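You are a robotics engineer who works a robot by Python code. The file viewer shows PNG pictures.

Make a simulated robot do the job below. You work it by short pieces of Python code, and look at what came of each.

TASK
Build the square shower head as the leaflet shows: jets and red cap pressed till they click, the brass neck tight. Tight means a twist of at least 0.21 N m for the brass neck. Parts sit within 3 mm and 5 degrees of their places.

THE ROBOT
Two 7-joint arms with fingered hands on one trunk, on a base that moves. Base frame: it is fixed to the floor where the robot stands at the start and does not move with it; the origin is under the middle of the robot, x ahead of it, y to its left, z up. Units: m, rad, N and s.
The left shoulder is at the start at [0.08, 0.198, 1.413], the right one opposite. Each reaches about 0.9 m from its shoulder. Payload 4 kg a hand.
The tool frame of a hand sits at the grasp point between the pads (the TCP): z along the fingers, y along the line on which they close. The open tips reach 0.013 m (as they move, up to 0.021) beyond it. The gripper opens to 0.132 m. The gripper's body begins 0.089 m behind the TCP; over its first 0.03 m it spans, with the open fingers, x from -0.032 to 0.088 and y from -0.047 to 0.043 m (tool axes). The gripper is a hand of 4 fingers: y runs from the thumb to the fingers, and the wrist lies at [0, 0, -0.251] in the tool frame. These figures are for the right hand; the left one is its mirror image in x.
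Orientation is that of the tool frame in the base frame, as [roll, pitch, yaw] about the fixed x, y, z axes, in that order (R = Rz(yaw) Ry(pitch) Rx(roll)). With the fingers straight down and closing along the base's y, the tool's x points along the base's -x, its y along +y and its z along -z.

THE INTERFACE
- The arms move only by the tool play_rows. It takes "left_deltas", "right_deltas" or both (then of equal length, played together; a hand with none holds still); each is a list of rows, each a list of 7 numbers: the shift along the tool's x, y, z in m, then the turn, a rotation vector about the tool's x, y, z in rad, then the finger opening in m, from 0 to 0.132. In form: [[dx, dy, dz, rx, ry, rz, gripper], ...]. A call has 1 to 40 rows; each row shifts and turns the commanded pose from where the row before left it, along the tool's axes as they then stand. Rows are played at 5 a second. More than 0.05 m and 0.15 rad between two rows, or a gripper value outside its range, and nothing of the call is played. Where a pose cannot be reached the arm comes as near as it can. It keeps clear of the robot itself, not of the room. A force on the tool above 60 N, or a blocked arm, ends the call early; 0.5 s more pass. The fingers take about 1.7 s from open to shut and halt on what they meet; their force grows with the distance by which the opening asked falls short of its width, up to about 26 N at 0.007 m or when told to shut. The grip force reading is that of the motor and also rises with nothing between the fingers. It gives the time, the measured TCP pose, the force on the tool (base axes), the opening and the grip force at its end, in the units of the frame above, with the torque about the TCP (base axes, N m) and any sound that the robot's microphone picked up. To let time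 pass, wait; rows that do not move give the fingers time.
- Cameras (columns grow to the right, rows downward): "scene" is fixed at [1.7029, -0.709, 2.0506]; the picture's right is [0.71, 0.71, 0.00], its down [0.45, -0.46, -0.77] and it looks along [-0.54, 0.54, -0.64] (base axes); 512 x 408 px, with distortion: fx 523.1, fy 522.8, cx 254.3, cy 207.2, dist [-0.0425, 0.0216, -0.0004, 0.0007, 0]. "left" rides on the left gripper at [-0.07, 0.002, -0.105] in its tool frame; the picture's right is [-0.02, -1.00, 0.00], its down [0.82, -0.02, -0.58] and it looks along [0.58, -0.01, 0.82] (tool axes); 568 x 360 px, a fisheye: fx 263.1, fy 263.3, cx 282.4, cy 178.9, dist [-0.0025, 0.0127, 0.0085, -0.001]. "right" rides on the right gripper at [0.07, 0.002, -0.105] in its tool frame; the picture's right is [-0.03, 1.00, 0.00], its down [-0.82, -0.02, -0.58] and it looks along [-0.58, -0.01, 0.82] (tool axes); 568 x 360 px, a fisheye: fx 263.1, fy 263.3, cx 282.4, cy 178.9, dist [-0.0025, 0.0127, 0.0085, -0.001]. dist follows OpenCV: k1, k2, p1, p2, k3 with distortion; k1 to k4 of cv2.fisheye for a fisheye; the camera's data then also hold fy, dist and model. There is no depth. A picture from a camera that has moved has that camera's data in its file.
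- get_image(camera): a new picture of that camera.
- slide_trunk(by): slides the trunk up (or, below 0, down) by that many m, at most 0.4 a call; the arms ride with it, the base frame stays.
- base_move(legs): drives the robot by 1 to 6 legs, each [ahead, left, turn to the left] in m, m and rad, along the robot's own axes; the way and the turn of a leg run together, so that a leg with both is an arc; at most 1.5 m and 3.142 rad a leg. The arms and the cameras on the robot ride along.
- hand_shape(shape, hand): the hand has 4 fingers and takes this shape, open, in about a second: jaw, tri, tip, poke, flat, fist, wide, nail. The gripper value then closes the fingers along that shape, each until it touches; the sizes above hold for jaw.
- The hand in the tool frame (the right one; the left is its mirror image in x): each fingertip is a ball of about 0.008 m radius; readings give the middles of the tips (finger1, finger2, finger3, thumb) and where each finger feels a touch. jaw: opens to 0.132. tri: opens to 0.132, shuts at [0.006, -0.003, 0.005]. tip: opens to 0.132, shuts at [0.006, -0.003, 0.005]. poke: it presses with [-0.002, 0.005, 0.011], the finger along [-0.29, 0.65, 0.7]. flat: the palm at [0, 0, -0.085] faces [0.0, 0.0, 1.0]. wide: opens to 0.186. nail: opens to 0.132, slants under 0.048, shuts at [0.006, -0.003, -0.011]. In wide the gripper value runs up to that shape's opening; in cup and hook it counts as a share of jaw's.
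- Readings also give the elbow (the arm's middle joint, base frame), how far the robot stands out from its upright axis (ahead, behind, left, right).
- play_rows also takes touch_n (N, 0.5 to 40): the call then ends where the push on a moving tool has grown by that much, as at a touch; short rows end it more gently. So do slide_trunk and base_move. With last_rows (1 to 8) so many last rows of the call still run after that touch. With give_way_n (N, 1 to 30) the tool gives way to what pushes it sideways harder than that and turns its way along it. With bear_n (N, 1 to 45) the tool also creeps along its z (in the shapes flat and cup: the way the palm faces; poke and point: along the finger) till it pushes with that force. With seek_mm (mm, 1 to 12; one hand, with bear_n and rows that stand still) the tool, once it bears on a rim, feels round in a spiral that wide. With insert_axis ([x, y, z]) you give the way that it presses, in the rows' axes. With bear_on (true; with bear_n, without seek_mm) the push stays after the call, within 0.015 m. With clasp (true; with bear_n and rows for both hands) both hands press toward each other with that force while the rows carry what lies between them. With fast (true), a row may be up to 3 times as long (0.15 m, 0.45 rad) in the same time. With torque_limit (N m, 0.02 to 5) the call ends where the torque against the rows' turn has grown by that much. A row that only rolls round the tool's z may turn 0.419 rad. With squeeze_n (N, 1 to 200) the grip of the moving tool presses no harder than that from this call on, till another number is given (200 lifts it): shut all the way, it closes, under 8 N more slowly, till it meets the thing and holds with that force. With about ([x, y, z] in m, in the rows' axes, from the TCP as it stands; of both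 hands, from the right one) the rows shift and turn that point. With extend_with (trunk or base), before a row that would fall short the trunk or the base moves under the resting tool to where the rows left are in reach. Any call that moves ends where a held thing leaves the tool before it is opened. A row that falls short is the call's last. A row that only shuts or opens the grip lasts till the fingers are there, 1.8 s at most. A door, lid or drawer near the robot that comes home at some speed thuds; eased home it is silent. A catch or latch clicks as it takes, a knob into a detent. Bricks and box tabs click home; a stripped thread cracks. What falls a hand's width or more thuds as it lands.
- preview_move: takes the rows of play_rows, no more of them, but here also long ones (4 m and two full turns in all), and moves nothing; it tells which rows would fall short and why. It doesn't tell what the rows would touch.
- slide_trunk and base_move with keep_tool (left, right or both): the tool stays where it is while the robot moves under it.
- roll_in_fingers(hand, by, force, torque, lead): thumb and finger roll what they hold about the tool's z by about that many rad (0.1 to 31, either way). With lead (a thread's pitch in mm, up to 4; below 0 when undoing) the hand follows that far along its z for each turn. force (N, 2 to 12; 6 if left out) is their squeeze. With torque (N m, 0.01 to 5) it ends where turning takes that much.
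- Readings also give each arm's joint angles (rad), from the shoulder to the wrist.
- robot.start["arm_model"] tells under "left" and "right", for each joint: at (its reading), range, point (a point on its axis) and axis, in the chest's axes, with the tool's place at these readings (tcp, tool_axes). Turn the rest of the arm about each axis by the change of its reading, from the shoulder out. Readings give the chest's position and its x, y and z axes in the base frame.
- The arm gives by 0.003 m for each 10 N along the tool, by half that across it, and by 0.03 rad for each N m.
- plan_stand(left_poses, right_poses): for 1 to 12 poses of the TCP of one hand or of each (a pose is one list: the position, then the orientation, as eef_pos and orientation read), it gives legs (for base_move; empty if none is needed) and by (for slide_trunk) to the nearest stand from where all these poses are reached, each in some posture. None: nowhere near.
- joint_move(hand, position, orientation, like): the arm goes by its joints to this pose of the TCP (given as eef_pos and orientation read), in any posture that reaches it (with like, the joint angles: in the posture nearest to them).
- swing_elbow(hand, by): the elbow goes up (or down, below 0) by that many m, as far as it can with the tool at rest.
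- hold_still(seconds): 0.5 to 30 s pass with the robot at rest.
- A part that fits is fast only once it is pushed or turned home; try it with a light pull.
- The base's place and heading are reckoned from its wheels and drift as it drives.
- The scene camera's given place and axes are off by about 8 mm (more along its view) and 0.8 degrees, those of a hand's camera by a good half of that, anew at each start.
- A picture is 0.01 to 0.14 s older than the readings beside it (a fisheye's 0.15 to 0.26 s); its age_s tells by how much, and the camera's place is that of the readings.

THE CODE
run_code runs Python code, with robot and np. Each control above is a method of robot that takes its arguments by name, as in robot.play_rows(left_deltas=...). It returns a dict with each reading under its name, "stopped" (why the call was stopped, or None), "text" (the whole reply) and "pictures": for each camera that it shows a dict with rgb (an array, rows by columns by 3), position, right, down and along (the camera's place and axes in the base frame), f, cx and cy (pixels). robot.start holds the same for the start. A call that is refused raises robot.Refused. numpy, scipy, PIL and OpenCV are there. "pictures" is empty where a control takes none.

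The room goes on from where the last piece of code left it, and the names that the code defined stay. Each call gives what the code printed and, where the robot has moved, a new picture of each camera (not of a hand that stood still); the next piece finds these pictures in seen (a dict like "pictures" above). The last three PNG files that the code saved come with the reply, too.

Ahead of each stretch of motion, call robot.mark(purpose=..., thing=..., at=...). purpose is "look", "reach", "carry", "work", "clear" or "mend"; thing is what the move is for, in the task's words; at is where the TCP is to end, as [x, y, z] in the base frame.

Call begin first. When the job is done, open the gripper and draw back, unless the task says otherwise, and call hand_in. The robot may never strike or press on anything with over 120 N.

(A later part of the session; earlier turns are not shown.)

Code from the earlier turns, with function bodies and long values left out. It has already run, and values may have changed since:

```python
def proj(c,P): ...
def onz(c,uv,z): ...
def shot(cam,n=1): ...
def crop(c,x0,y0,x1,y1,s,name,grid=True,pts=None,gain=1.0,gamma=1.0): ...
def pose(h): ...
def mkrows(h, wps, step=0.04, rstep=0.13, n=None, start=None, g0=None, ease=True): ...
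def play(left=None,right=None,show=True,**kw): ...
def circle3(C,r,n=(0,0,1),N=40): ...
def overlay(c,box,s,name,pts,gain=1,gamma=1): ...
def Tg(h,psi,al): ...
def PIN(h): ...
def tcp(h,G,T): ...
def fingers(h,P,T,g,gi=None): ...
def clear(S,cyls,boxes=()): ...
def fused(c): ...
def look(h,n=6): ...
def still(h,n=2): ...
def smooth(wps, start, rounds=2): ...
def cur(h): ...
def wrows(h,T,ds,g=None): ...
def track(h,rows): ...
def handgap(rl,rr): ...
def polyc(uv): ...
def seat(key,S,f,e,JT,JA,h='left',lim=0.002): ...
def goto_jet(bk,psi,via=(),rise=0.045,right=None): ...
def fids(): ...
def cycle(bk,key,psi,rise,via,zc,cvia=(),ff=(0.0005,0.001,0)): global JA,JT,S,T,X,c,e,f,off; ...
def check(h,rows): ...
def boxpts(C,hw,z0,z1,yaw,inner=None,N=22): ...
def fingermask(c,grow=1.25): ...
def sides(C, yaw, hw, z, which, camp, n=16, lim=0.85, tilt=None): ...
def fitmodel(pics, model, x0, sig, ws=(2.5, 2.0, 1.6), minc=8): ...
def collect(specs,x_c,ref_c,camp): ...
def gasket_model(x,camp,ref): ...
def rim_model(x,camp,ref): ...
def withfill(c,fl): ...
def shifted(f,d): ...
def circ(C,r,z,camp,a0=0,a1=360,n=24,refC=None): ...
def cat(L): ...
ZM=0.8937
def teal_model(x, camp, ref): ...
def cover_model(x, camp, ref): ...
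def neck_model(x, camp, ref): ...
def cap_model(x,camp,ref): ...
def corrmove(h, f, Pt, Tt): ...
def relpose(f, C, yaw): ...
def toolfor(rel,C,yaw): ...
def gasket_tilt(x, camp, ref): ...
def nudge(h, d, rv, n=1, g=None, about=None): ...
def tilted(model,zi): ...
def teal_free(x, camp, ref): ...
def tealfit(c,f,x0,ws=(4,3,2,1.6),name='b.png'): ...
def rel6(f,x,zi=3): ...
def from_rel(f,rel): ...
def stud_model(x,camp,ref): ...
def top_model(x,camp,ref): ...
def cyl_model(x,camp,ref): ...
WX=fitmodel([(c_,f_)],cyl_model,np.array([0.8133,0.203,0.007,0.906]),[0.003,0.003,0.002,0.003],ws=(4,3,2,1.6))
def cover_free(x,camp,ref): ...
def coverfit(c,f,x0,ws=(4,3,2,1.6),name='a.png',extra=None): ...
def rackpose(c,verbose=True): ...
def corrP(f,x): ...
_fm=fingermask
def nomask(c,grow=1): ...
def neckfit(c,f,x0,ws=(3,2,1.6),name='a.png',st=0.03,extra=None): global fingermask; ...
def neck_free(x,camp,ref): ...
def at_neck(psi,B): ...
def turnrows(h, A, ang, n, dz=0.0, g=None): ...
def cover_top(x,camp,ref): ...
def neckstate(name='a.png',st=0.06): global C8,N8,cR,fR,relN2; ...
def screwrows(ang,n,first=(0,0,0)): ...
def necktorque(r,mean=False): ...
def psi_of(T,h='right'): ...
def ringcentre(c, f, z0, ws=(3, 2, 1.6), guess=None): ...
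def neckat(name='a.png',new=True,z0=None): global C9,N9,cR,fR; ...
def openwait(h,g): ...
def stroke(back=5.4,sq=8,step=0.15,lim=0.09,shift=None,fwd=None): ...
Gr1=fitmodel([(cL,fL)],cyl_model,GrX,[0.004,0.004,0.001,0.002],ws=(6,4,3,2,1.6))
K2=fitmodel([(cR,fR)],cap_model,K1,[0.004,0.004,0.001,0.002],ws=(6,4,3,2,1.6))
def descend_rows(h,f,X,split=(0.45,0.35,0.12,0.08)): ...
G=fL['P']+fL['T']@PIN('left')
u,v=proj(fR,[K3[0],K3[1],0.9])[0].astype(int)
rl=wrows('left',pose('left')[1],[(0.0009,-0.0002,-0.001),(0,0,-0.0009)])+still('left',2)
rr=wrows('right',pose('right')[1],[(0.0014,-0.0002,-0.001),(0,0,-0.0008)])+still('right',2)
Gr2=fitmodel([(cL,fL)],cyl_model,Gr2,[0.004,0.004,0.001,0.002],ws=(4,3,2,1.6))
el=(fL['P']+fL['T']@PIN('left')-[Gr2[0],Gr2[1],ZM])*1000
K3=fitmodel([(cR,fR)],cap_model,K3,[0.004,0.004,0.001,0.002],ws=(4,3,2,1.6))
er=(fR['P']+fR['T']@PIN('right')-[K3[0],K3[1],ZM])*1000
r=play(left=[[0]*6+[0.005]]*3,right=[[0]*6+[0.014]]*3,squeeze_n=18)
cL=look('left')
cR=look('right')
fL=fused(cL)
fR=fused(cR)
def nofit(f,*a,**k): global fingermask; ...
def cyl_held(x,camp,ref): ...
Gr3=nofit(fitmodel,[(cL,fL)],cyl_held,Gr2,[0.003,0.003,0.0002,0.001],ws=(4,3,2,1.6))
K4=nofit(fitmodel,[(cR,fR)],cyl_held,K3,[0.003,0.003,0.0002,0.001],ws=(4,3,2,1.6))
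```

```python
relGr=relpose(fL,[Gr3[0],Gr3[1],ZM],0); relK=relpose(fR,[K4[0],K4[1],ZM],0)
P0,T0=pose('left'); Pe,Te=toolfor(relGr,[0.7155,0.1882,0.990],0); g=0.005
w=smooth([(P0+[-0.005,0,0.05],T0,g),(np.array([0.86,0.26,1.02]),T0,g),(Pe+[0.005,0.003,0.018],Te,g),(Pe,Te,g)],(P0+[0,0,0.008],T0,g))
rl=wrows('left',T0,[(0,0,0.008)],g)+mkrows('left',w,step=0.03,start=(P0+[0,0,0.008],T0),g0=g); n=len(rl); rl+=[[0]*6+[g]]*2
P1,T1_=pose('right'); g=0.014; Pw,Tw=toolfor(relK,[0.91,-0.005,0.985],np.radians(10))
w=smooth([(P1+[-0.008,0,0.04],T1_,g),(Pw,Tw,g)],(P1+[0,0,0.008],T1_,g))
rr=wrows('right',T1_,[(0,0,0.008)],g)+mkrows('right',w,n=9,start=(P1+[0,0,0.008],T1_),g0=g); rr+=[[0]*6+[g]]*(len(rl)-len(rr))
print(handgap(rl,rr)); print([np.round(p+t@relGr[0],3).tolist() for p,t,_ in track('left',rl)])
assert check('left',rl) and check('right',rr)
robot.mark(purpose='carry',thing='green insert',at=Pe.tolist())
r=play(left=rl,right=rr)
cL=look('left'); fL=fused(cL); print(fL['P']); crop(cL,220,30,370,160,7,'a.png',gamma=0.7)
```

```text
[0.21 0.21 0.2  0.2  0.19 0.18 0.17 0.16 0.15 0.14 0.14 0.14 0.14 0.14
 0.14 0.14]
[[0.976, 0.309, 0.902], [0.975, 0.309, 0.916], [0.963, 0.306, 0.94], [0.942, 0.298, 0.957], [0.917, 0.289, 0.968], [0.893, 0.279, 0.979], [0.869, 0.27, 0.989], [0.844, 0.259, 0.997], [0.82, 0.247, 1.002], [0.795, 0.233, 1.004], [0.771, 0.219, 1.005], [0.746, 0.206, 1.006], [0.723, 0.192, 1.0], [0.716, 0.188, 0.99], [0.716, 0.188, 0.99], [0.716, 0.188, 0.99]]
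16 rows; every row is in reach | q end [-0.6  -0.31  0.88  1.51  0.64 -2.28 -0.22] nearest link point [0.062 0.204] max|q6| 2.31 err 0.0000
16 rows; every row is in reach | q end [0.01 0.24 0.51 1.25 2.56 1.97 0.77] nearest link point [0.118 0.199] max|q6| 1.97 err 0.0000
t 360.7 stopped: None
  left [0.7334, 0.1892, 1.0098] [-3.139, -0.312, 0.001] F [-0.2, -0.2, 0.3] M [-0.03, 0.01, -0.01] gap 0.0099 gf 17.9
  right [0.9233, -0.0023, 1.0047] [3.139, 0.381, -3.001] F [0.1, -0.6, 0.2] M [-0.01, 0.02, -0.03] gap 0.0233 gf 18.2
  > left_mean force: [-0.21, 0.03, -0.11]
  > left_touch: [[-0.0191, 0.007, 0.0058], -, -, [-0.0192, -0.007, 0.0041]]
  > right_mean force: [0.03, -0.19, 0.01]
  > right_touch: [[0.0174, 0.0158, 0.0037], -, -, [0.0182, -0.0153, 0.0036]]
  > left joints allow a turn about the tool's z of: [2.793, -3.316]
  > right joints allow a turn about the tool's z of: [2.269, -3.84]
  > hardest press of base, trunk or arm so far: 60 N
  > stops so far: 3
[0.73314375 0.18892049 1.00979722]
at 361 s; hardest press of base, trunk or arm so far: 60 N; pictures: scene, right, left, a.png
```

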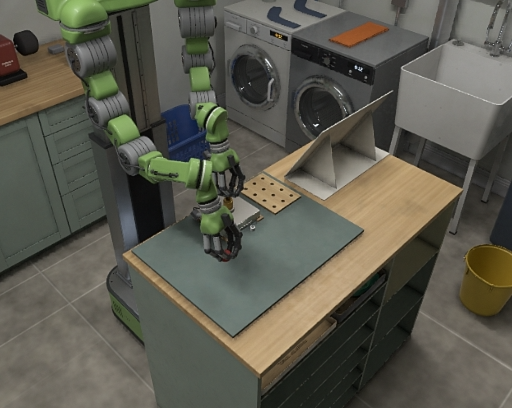

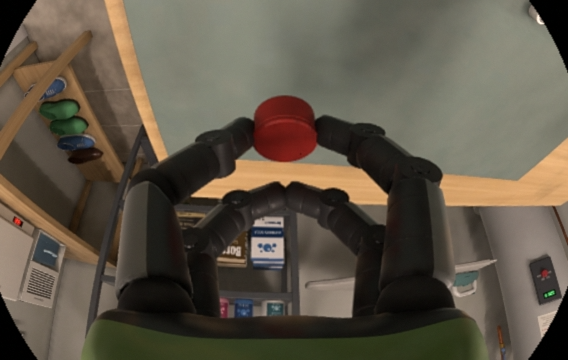

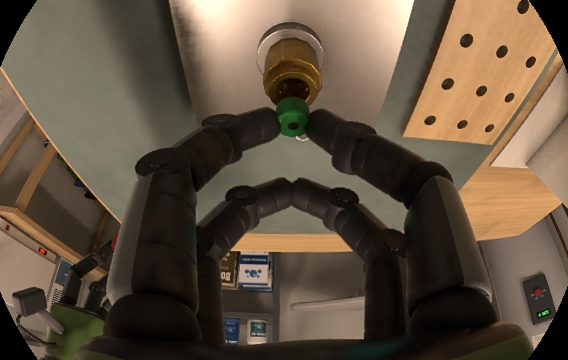

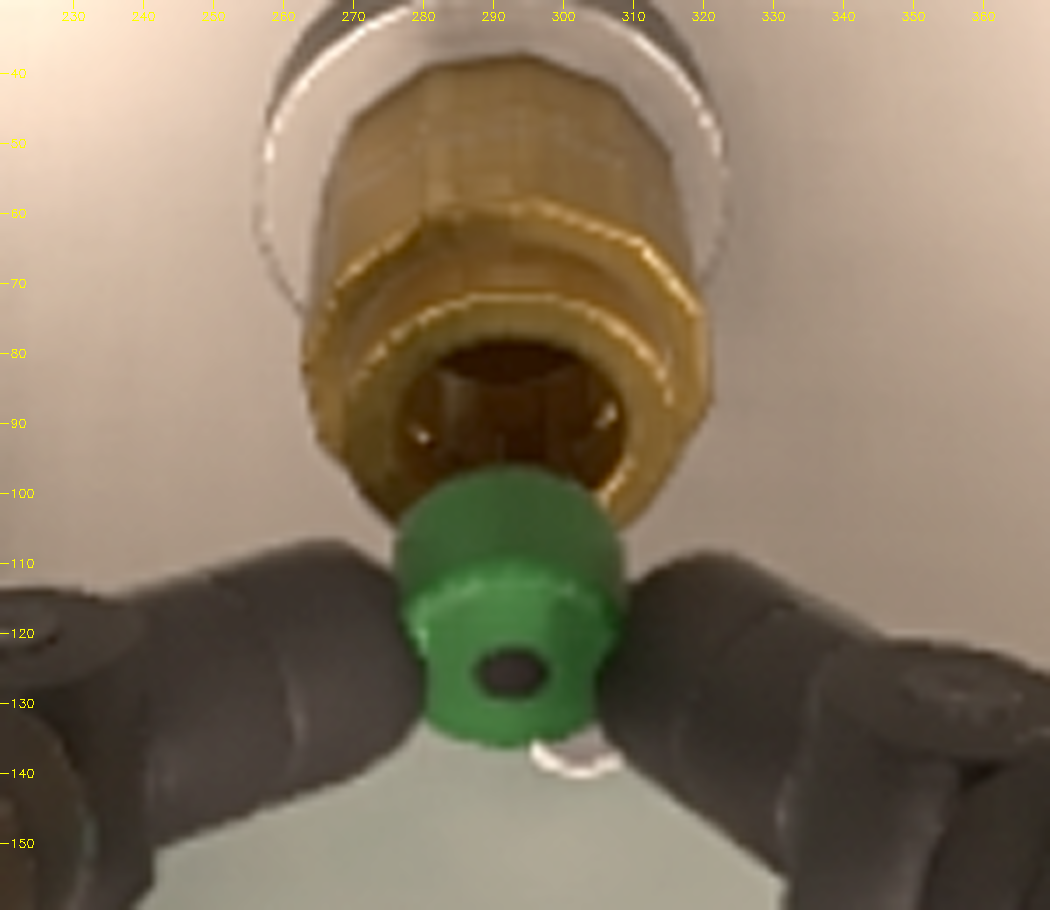

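```python
def stack_model(x,camp,ref):
    # cx,cy,yaw,zcover,zneck,k : cover, boss and neck on one axis
    k=x[5]; sp=lambda y:[(0.075,y[3],'all')]
    return cat([collect((sp(x),sp(ref)),x[:3],ref[:3],camp),circ(x[:2],0.021,x[3]+0.0118,camp,-110,110,24,ref),circ(x[:2],0.021,x[3],camp,-55,55,12,ref),
      circ(x[:2],0.0087*k,x[4],camp,-115,115,22,ref),circ(x[:2],0.0119*k,x[4],camp,-60,60,12,ref),circ(x[:2],0.0151*k,x[4]-0.0074*k,camp,-100,100,16,ref),circ(x[:2],0.0151*k,x[4]-0.0361*k,camp,-70,70,14,ref)])
def stackfit(c,f,x0,name='a.png',box=(220,5,370,160),extra=None,ws=(3,2,1.6)):
    x=fitmodel([(c,f)],stack_model,np.array(x0,float),[0.003,0.003,0.02,0.002,0.003,0.03],ws=ws); p=stack_model(x,f['position'],x)[0]
    if name: overlay(c,box,6,name,proj(f,p if extra is None else np.vstack([p,extra])),gamma=0.7)
    return x
fP=rackpose(cL); print(fP['P']-fL['P'])
b=onz(fP,[(290.3,56)],0.9398)[0]; print(b)
for z in (0.976,0.978,0.980): print(z,onz(fP,[(293,90.7)],z)[0].round(4))
S1=stackfit(cL,fP,[b[0],b[1],0.005,0.928,0.977,1.03],ws=(4,3,2,1.6))
Bg=fP['P']+fP['T']@relGr[0]; print('green bottom',Bg.round(4),'offset',((Bg-S1[[0,1,4]])*1000).round(1),'axis',(fP['T']@relGr[1][:,2]).round(3),'gap under neck',round((S1[4]-0.0361*S1[5]-S1[3]-0.0118)*1000,1))
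```

```text
edgefit {'r12': 15, 'r21': 28, 'r22': 28, 'r23': 28, 'r31': 28, 'r32': 28, 'r33': 28, 'r41': 28, 'r42': 28, 'r43': 28} med 0.06 shift [-1.2  0.1  0.1 -3.8  0.1 -3.6] size [0.   0.   0.   0.   0.07]
[-0.00182285 -0.00104468  0.00039425]
[0.7118532  0.18815992 0.9398    ]
0.976 [0.7138 0.189  0.976 ]
0.978 [0.7124 0.1888 0.978 ]
0.98 [0.711  0.1887 0.98  ]
pts [111] med 0.24 x [ 7.1370e-01  1.8810e-01 -3.0000e-04  9.2840e-01  9.7740e-01  1.0101e+00] sd [0.1 0.1 4.  0.2 0.3 5.6]
green bottom [0.7145 0.1882 0.9911] offset [ 0.8  0.1 13.8] axis [0.006 0.001 1.   ] gap under neck 0.7
at 361 s; hardest press of base, trunk or arm so far: 60 N; pictures: a.png
```

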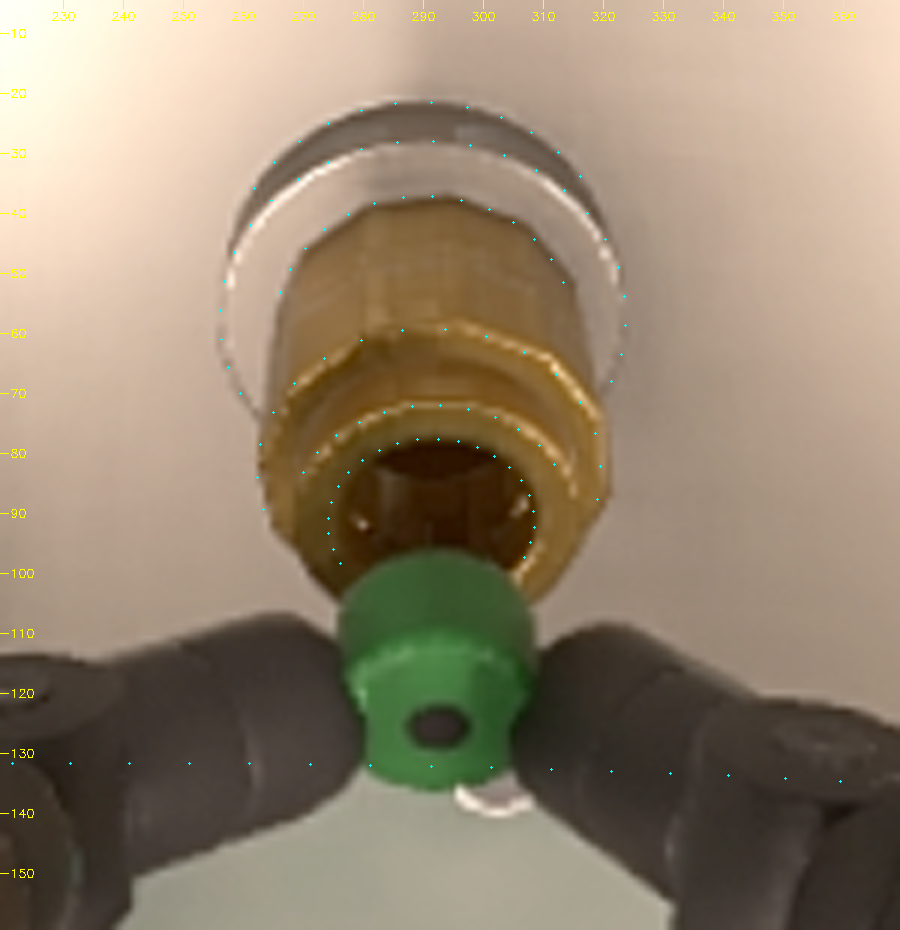

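```python
def mouth_model(x,camp,ref): return cat([circ(x[:2],x[3],x[2],camp,-105,105,24,ref),circ(x[:2],0.0120,x[2],camp,-60,60,10,ref),circ(x[:2],0.01525,x[2]-0.0075,camp,-110,110,20,ref),circ(x[:2],0.01525,x[2]-0.0365,camp,-75,75,16,ref)])
M1=nofit(fitmodel,[(cL,fP)],mouth_model,np.array([0.7137,0.1886,0.9774,0.0086]),[0.002,0.002,0.0003,0.0005],ws=(3,2,1.6))
d=np.array([M1[0],M1[1],0.9774+0.0028])-Bg; print(d)
P,T=pose('left'); robot.mark(purpose='carry',thing='green insert',at=(P+d).tolist())
r=play(left=wrows('left',T,[(d[0],d[1],d[2]*0.4),(0,0,d[2]*0.35),(0,0,d[2]*0.25)])+still('left',2),touch_n=2.5)
def mouthstate(rel,name='a.png',h='left'):
    global cL,fL,fP,S1,M1
    cL=look('left'); fL=fused(cL); fP=rackpose(cL,False)
    S1=stackfit(cL,fP,S1,name=None); M1=nofit(fitmodel,[(cL,fP)],mouth_low,np.array([S1[0],S1[1]+0.0005,0.9774]),[0.002,0.002,0.0003],ws=(3,2,1.6))
    B=fP['P']+fP['T']@rel[0]; e=B-M1; print('bottom - mouth',(e*1000).round(1),'axis',(fP['T']@rel[1][:,2]).round(3))
    overlay(cL,(245,60,340,150),11,name,proj(fP,np.vstack([circle3(M1,0.0086),circle3(B,0.0077,N=24),mouth_low(M1,fP['position'],M1)[0]])),gamma=0.7); return e
def mouth_low(x,camp,ref): return cat([circ(x[:2],0.0120,x[2],camp,-70,70,12,ref),circ(x[:2],0.01525,x[2]-0.0075,camp,-90,90,20,ref),circ(x[:2],0.01525,x[2]-0.0365,camp,-75,75,16,ref)])
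e=mouthstate(relGr)
```

```text
pts [67] med 0.3 x [0.7134 0.1887 0.9774 0.0087] sd [0.2 0.1 0.3 0.1]
[-0.0011585   0.00054859 -0.01091954]
t 361.9 stopped: None
  left [0.7321, 0.1879, 0.9986] [-3.138, -0.315, -0.003] F [0.8, -0.4, 0.8] M [0.01, 0.01, 0.0] gap 0.0099 gf 17.6
  right [0.9229, -0.0023, 1.0049] [3.139, 0.381, -2.999] F [-0.4, 0.0, 0.6] M [0.02, -0.03, -0.01] gap 0.0233 gf 18.3
  > left_mean force: [0.29, 0.22, -0.24]
  > left_touch: [[-0.0187, 0.0081, 0.0044], -, -, [-0.0191, -0.0068, 0.004]]
  > right_mean force: [-0.2, -0.61, 0.09]
  > right_touch: [[0.0175, 0.0151, 0.004], -, -, [0.0183, -0.0147, 0.0042]]
  > left joints allow a turn about the tool's z of: [2.793, -3.316]
  > hardest press of base, trunk or arm so far: 60 N
  > stops so far: 3
pts [109] med 0.22 x [0.7137 0.1878 0.0011 0.9287 0.9773 1.0097] sd [0.1 0.1 2.9 0.1 0.3 5.8]
pts [47] med 0.45 x [0.7122 0.1883 0.9804] sd [0.4 0.1 0.7]
bottom - mouth [ 1.3 -0.7 -0.3] axis [0.007 0.    1.   ]
at 362 s; hardest press of base, trunk or arm so far: 60 N; pictures: scene, left, a.png
```

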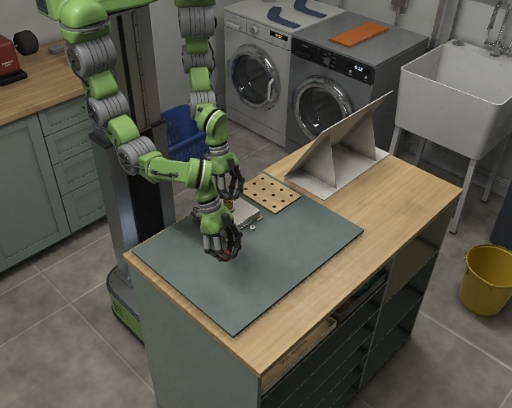

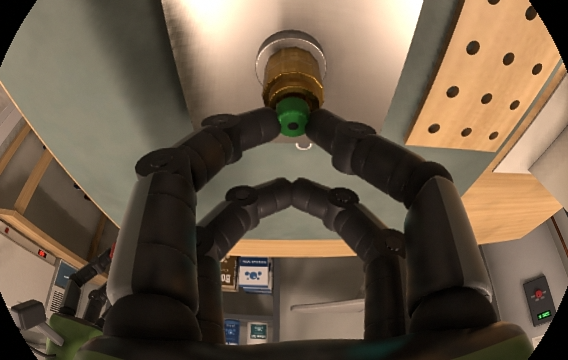

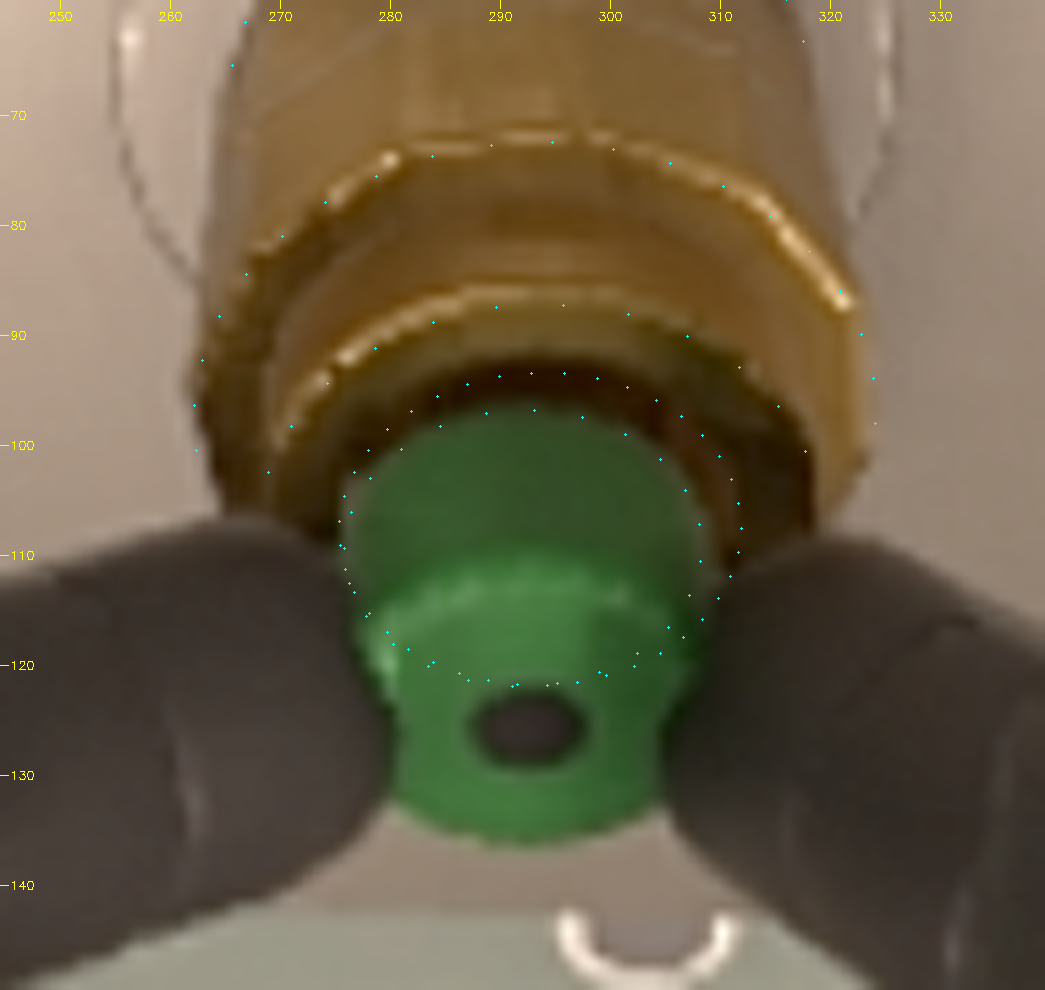

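```python
def mouthstate(rel,name='a.png',rad=0.0077):
    global cL,fL,fP,S1,M1
    cL=look('left'); fL=fused(cL); fP=rackpose(cL,False)
    S1=stackfit(cL,fP,S1,name=None); M1=np.array([S1[0],S1[1]+0.0005,S1[4]])
    B=fP['P']+fP['T']@rel[0]; e=B-M1; print('bottom - mouth',(e*1000).round(1),'axis',(fP['T']@rel[1][:,2]).round(3))
    overlay(cL,(245,60,340,150),11,name,proj(fP,np.vstack([circle3(M1,0.0087),circle3(B,rad,N=24),mouth_low(M1,fP['position'],M1)[0]])),gamma=0.7); return e
P,T=pose('left')
r=play(left=wrows('left',T,[(0,0.0006,-0.0008)]+[(0,0,-0.001)]*6)+still('left',1),touch_n=2.5)
e=mouthstate(relGr)
```

```text
t 363.7 stopped: stopped in row 6 (left hand): the force on the tool changed by as much as was asked; the commanded pose now lies on the row's line, as far along as the tool got
  left [0.7326, 0.1896, 0.9968] [-3.138, -0.312, -0.004] F [0.0, 0.3, -0.2] M [-0.01, 0.0, 0.04] gap 0.0102 gf 18.1
  right [0.9231, -0.0023, 1.0048] [3.139, 0.381, -2.999] F [0.0, -0.5, 0.4] M [-0.04, 0.01, 0.0] gap 0.0231 gf 18.0
  > left_touch: [[-0.0193, 0.008, 0.0054], -, -, [-0.0192, -0.0077, 0.004]]
  > right_touch: [[0.0176, 0.0159, 0.0036], -, -, [0.0184, -0.0145, 0.0035]]
  > left joints allow a turn about the tool's z of: [2.793, -3.316]
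  > hardest press of base, trunk or arm so far: 60 N
  > stops so far: 3
  > stopped in row 6 (left hand): the force on the tool changed by as much as was asked; the commanded pose now lies on the row's line, as far along as the tool got
pts [101] med 0.26 x [7.1370e-01 1.8790e-01 4.0000e-04 9.2860e-01 9.7710e-01 1.0093e+00] sd [0.1 0.1 2.9 0.1 0.3 5.9]
bottom - mouth [ 0.7 -0.4  0.5] axis [0.007 0.001 1.   ]
at 364 s; hardest press of base, trunk or arm so far: 60 N; pictures: scene, a.png
```

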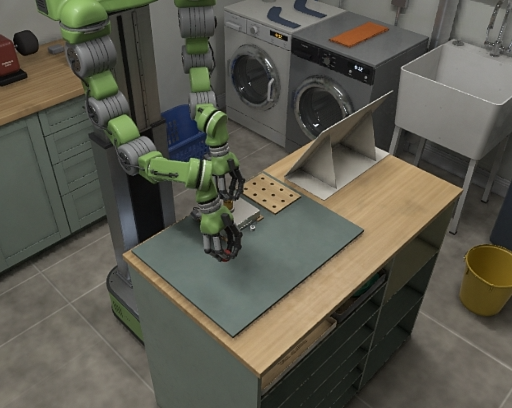

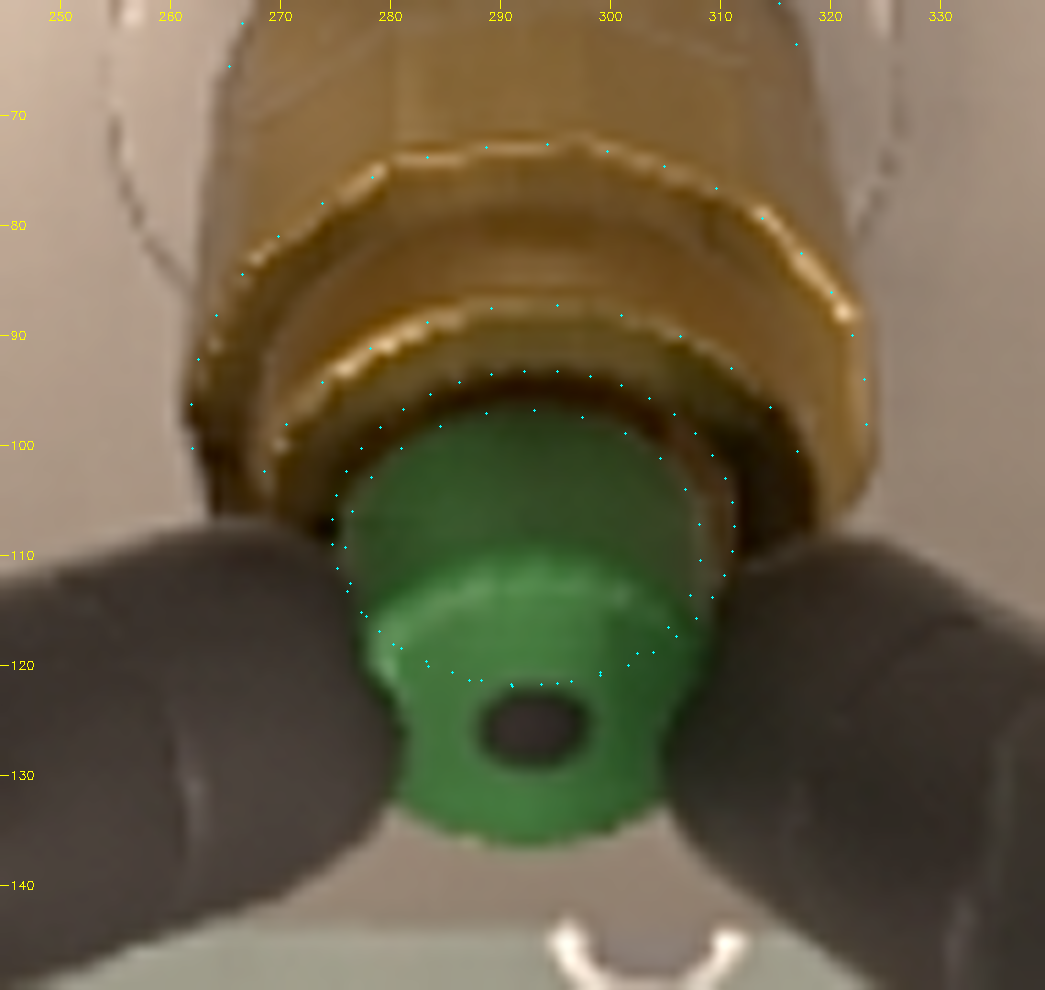

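```python
P,T=pose('left')
r=play(left=wrows('left',T,[(-0.0007,0.0002,0.0),(0,0,-0.0007),(0,0,-0.0005)])+still('left',2),touch_n=5)
e=mouthstate(relGr)
```

```text
t 365.0 stopped: None
  left [0.7315, 0.1893, 0.9965] [-3.141, -0.314, -0.002] F [0.4, 0.6, 3.1] M [-0.01, 0.05, 0.0] gap 0.0102 gf 17.8
  right [0.9229, -0.0022, 1.0048] [3.139, 0.381, -2.999] F [-0.4, 0.6, -0.3] M [0.03, -0.01, 0.02] gap 0.0231 gf 18.4
  > left_mean force: [0.6, 0.94, 2.86]
  > left_touch: [[-0.0206, 0.0089, 0.0062], -, -, [-0.0196, -0.0078, 0.004]]
  > right_mean force: [0.09, 0.3, 0.28]
  > right_touch: [[0.0179, 0.0163, 0.0039], -, -, [0.0179, -0.0157, 0.0048]]
  > left joints allow a turn about the tool's z of: [2.793, -3.316]
  > hardest press of base, trunk or arm so far: 60 N
  > stops so far: 3
pts [103] med 0.22 x [7.1380e-01 1.8780e-01 1.0000e-03 9.2840e-01 9.7690e-01 1.0026e+00] sd [0.1 0.1 2.9 0.1 0.3 6.3]
bottom - mouth [-0.4 -0.6  0.2] axis [0.006 0.002 1.   ]
at 365 s; hardest press of base, trunk or arm so far: 60 N; pictures: scene, a.png
```

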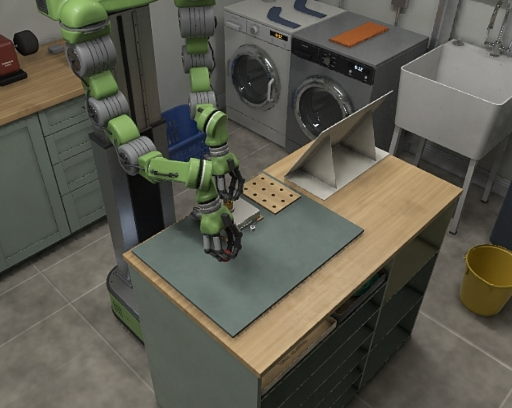

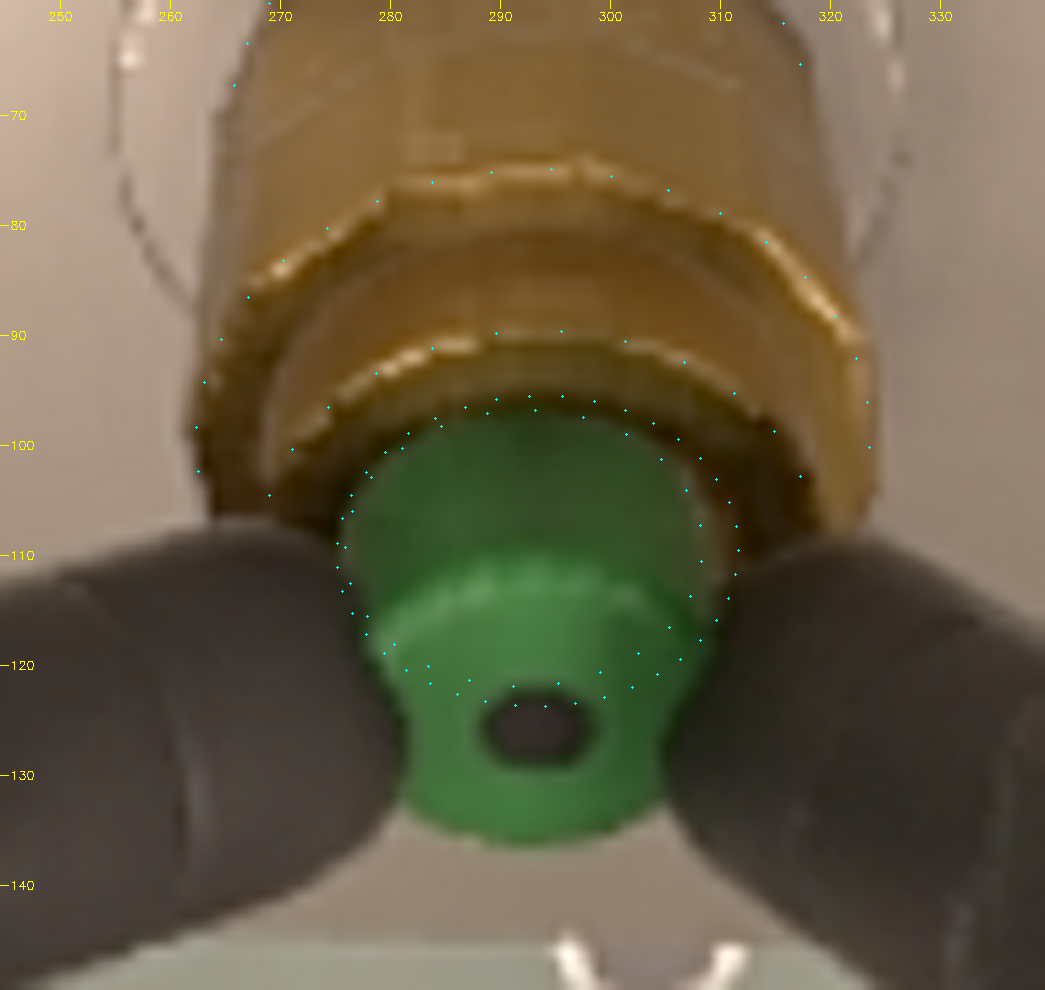

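```python
robot.mark(purpose='clear',thing='green insert',at=pose('left')[0].tolist())
r=play(left=still('left',2),squeeze_n=4,show=False); print(r['left_grip_force'],r['left_contact_force'],r.get('left_touch'),r['stopped'])
c1=look('left'); crop(c1,245,60,340,150,9,'a.png',gamma=0.7)
r=play(left=[[0]*6+[0.024]]*4)
cL=look('left'); crop(cL,245,60,340,150,9,'b.png',gamma=0.55)
```

```text
4.6 [1.4, 1.0, 3.6] [[-0.0212, 0.0087, 0.0084], None, None, [-0.0192, -0.008, 0.0053]] None
t 367.6 stopped: None
  left [0.7313, 0.1889, 0.9948] [-3.139, -0.314, -0.004] F [0.4, 0.3, -0.4] M [0.0, -0.02, 0.02] gap 0.023 gf 0.0
  right [0.9229, -0.0023, 1.0049] [3.139, 0.381, -2.999] F [-0.1, -0.4, 0.1] M [0.04, 0.01, -0.02] gap 0.0231 gf 18.0
  > left_mean force: [0.08, 0.57, 1.65]
  > right_mean force: [-0.02, 0.07, 0.29]
  > right_touch: [[0.0178, 0.016, 0.0038], -, -, [0.0178, -0.0148, 0.0048]]
  > left joints allow a turn about the tool's z of: [2.793, -3.316]
  > hardest press of base, trunk or arm so far: 60 N
  > stops so far: 3
at 368 s; hardest press of base, trunk or arm so far: 60 N; pictures: scene, left, a.png, b.png
```

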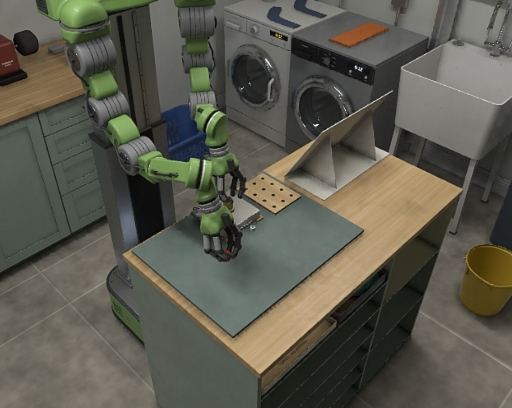

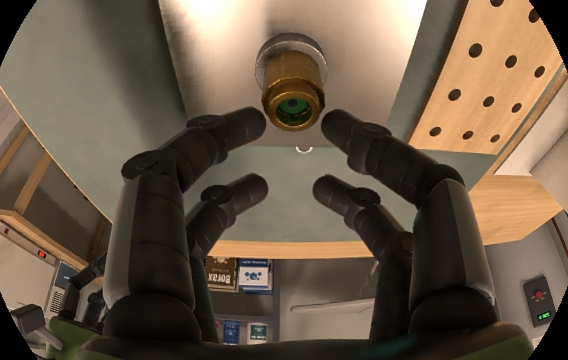

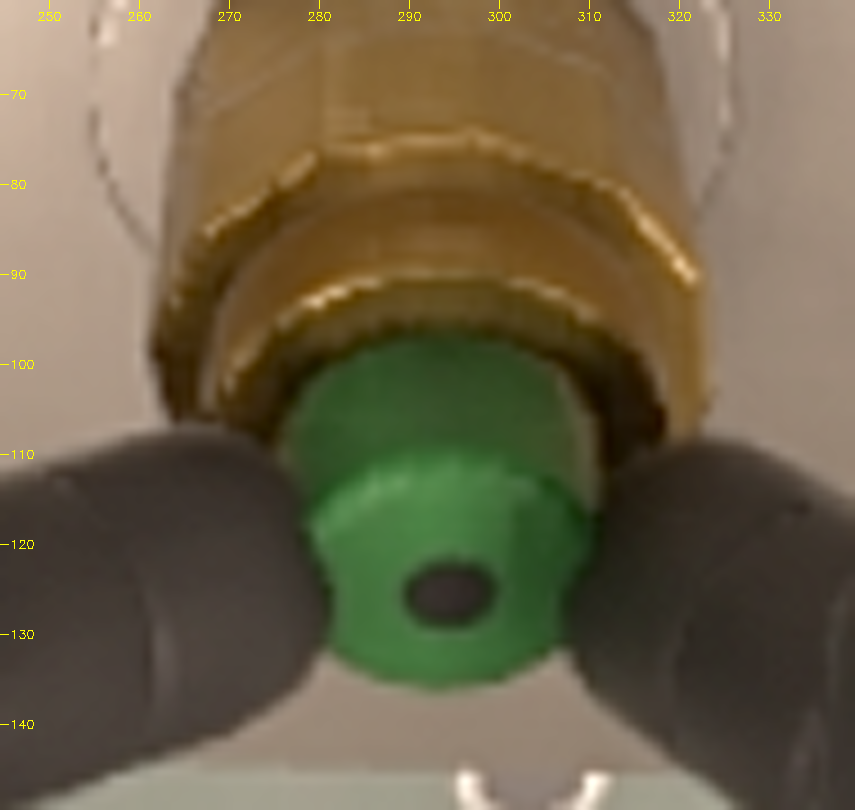

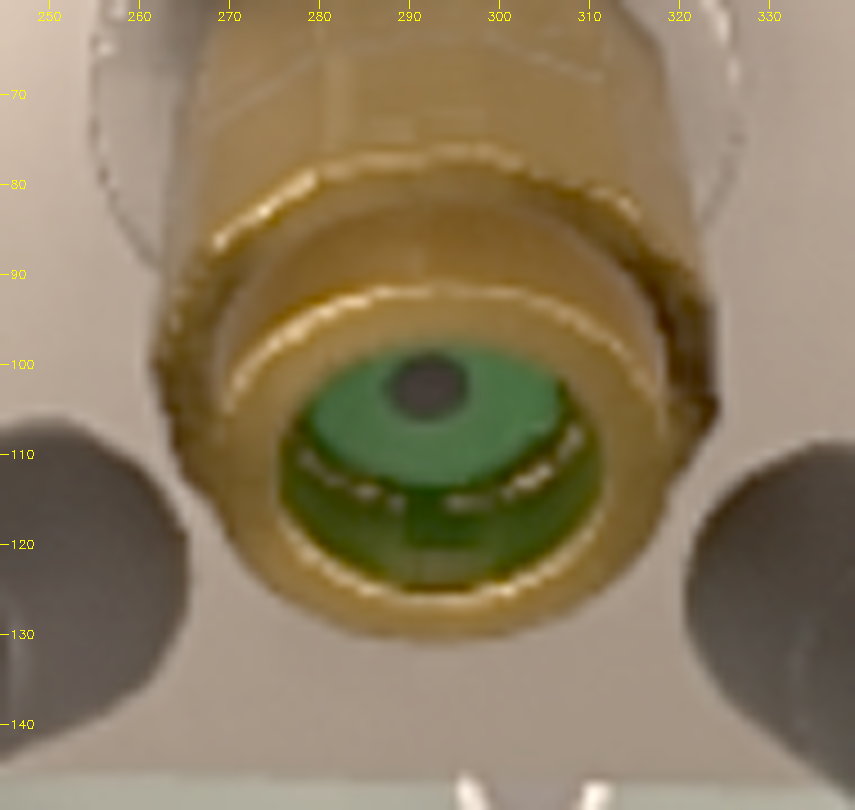

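```python
P0,T0=pose('left'); Tl=Tg('left',180,4); Pl=tcp('left',[WX[0]+0.0005,WX[1],0.9035+0.016],Tl); g=0.024
w=smooth([(P0+[0.005,0,0.022],T0,g),(np.array([0.815,0.203,1.0]),Tl,g),(Pl+[0.001,0,0.035],Tl,g),(Pl,Tl,g)],cur('left'))
rl=mkrows('left',w,step=0.022)+[[0]*6+[g]]*2
def asm_obst(top=0.978): return {'neck':(0.7137,0.1883,0.016,top),'boss':(0.7137,0.188,0.021,0.9405)},[('cover',(0.638,0.7897,0.112,0.264,0.9287))]
print([ (round(clear(fingers('left',p,t,g_),*asm_obst())[0]*1000),clear(fingers('left',p,t,g_),*asm_obst())[1]) for p,t,g_ in track('left',rl)])
print(handgap(rl,still('right',len(rl))))
assert check('left',rl)
```

```text
[(8, 'neck'), (18, 'neck'), (29, 'neck'), (42, 'neck'), (49, 'cover'), (37, 'cover'), (22, 'cover'), (15, 'cover'), (13, 'cover'), (13, 'cover'), (13, 'cover')]
[0.14 0.13 0.11 0.11 0.1  0.1  0.1  0.1  0.1  0.1  0.1 ]
11 rows; every row is in reach | q end [-0.38  0.22  0.59  0.93  0.67 -2.06 -0.5 ] nearest link point [0.075 0.198] max|q6| 2.34 err 0.0000
at 368 s; hardest press of base, trunk or arm so far: 60 N; pictures: scene
```

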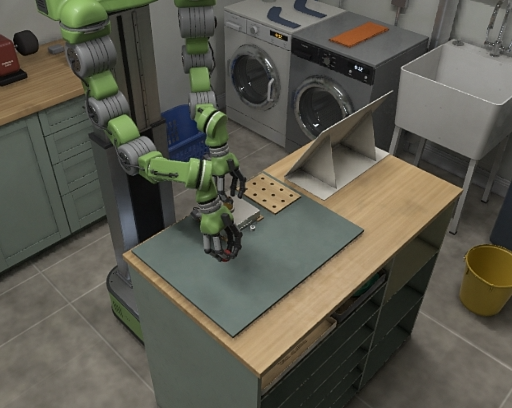

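```python
robot.mark(purpose='reach',thing='white insert',at=Pl.tolist())
r=play(left=rl)
cL=look('left'); fL=fused(cL)
W1=fitmodel([(cL,fL)],cyl_model,WX,[0.004,0.004,0.001,0.002],ws=(6,4,3,2,1.6)); G=fL['P']+fL['T']@PIN('left'); print('pinch-white',((G-[W1[0],W1[1],ZM])*1000).round(1))
u,v=proj(fL,[W1[0],W1[1],0.9])[0].astype(int); overlay(cL,(u-50,v-45,u+50,v+45),10,'a.png',proj(fL,cyl_model(W1,fL['position'],W1)[0]),gamma=0.7)
cS=shot('scene',8); crop(cS,190,150,290,245,9,'b.png')
```

```text
t 369.9 stopped: None
  left [0.8295, 0.2038, 0.9242] [3.142, -0.07, 0.003] F [-0.3, -0.1, 0.0] M [-0.02, -0.04, 0.01] gap 0.0229 gf 0.1
  right [0.9231, -0.0025, 1.0047] [3.139, 0.381, -2.999] F [-0.2, -0.4, 1.2] M [-0.01, 0.01, 0.03] gap 0.0231 gf 17.5
  > left_mean force: [0.41, 0.13, -0.36]
  > right_mean force: [0.1, -0.19, -0.59]
  > right_touch: [[0.0174, 0.0154, 0.0032], -, -, [0.0186, -0.0149, 0.0039]]
  > left joints allow a turn about the tool's z of: [2.443, -3.665]
  > hardest press of base, trunk or arm so far: 60 N
  > stops so far: 3
pts [36] med 0.29 x [0.8131 0.2053 0.0074 0.9071] sd [0.2 0.1 0.1 0.5]
pinch-white [-0.7 -1.8 24.5]
at 370 s; hardest press of base, trunk or arm so far: 60 N; pictures: scene, left, a.png, b.png
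```

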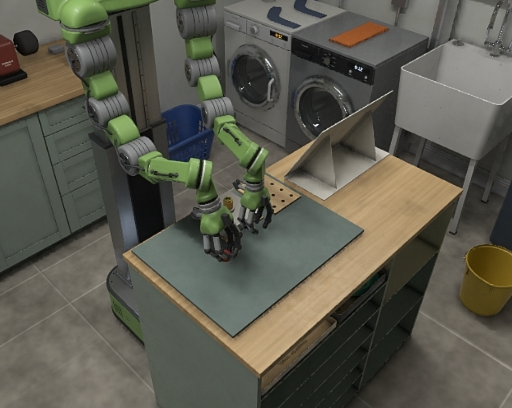

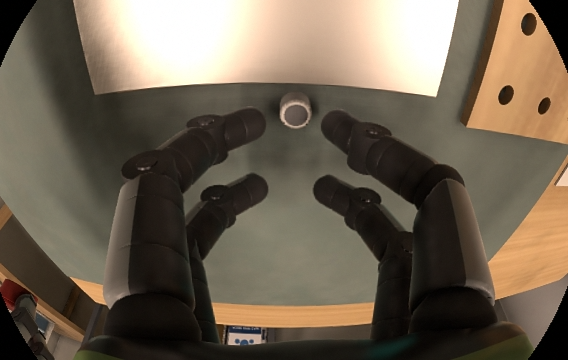

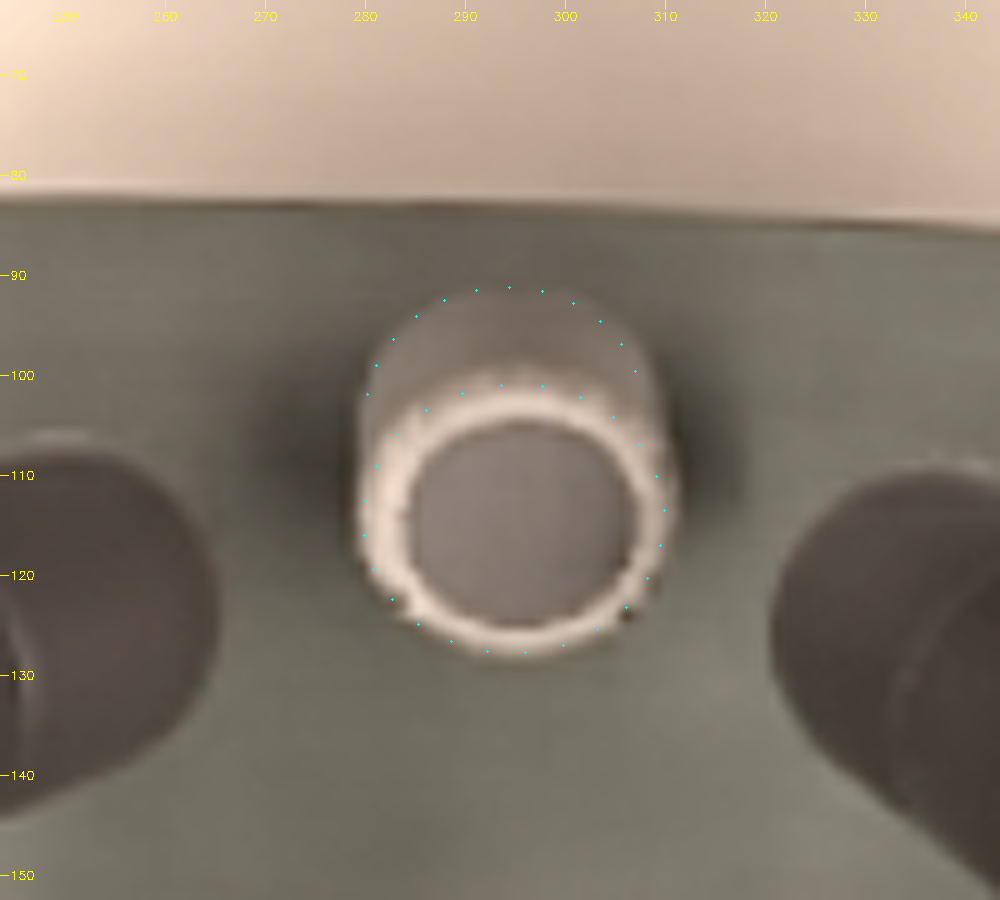

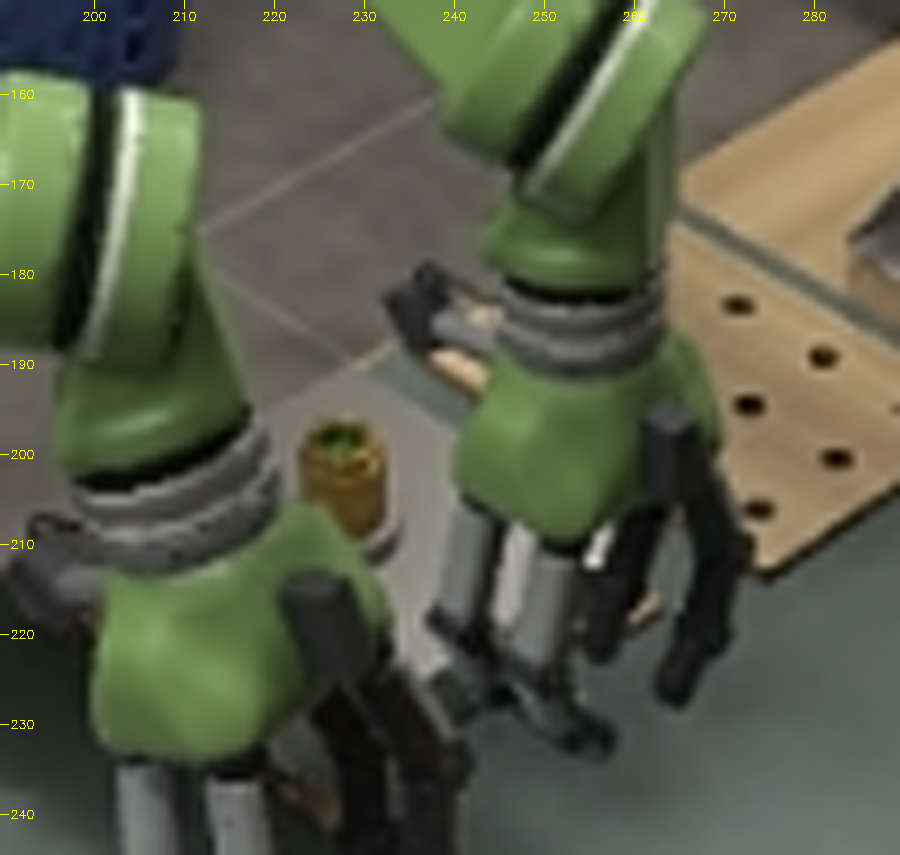

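```python
rl=descend_rows('left',fL,[W1[0]-0.0003,W1[1],ZM+0.0108])
r=play(left=rl,touch_n=3,show=False); print(r['stopped'],r['left_eef_pos'],r.get('left_touch'))
cL=look('left'); fL=fused(cL)
W2=fitmodel([(cL,fL)],cyl_model,W1,[0.004,0.004,0.001,0.002],ws=(5,4,3,2,1.6)); el=(fL['P']+fL['T']@PIN('left')-[W2[0],W2[1],ZM])*1000; print('pinch-white',el.round(1))
u,v=proj(fL,[W2[0],W2[1],0.9])[0].astype(int); overlay(cL,(u-50,v-40,u+50,v+45),10,'a.png',proj(fL,cyl_model(W2,fL['position'],W2)[0]),gamma=0.7)
if 9.5<el[2]<11.8 and abs(el[0])<1.3 and abs(el[1])<1.5:
    r=play(left=[[0]*6+[0.005]]*3,squeeze_n=14); print(r['left_fingertips'])
    cL=look('left'); fL=fused(cL); W3=nofit(fitmodel,[(cL,fL)],cyl_held,W2,[0.003,0.003,0.0002,0.001],ws=(4,3,2,1.6))
    overlay(cL,(u-50,v-40,u+50,v+45),10,'b.png',proj(fL,cyl_held(W3,fL['position'],W3)[0]),gamma=0.7); print(fL['T'].T@(np.r_[W3[:2],ZM+0.011]-fL['P']))
```

```text
None [0.8309, 0.2055, 0.9114] None
pts [36] med 0.24 x [0.8134 0.2052 0.0072 0.9083] sd [0.2 0.1 0.1 0.3]
pinch-white [ 0.7 -0.2 11.8]
t 372.7 stopped: None
  left [0.8309, 0.2056, 0.9114] [3.14, -0.07, 0.003] F [0.8, -0.9, 0.3] M [0.01, -0.01, 0.01] gap 0.0112 gf 14.1
  right [0.9229, -0.0024, 1.0048] [3.139, 0.381, -2.999] F [-0.4, 0.5, 0.0] M [-0.01, 0.01, 0.0] gap 0.0231 gf 18.0
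  > left_mean force: [-0.32, 0.05, 0.2]
  > left_touch: [[-0.0192, 0.0082, 0.0055], -, -, [-0.0178, -0.008, 0.0051]]
  > right_mean force: [0.01, 0.02, -0.01]
  > right_touch: [[0.018, 0.0159, 0.004], -, -, [0.0185, -0.0151, 0.005]]
  > left joints allow a turn about the tool's z of: [2.443, -3.665]
  > hardest press of base, trunk or arm so far: 60 N
  > stops so far: 3
[[-0.018, 0.0134, 0.0047], [0.0177, 0.0046, 0.0016], [0.0177, -0.0055, 0.0014], [-0.0175, -0.0129, 0.0055]]
pts [30] med 0.19 x [0.8136 0.2054 0.0071 0.9087] sd [0.1 0.1 0.1 0.3]
[-0.01849022 -0.00036247  0.00573174]
at 373 s; hardest press of base, trunk or arm so far: 60 N; pictures: scene, left, a.png, b.png
```

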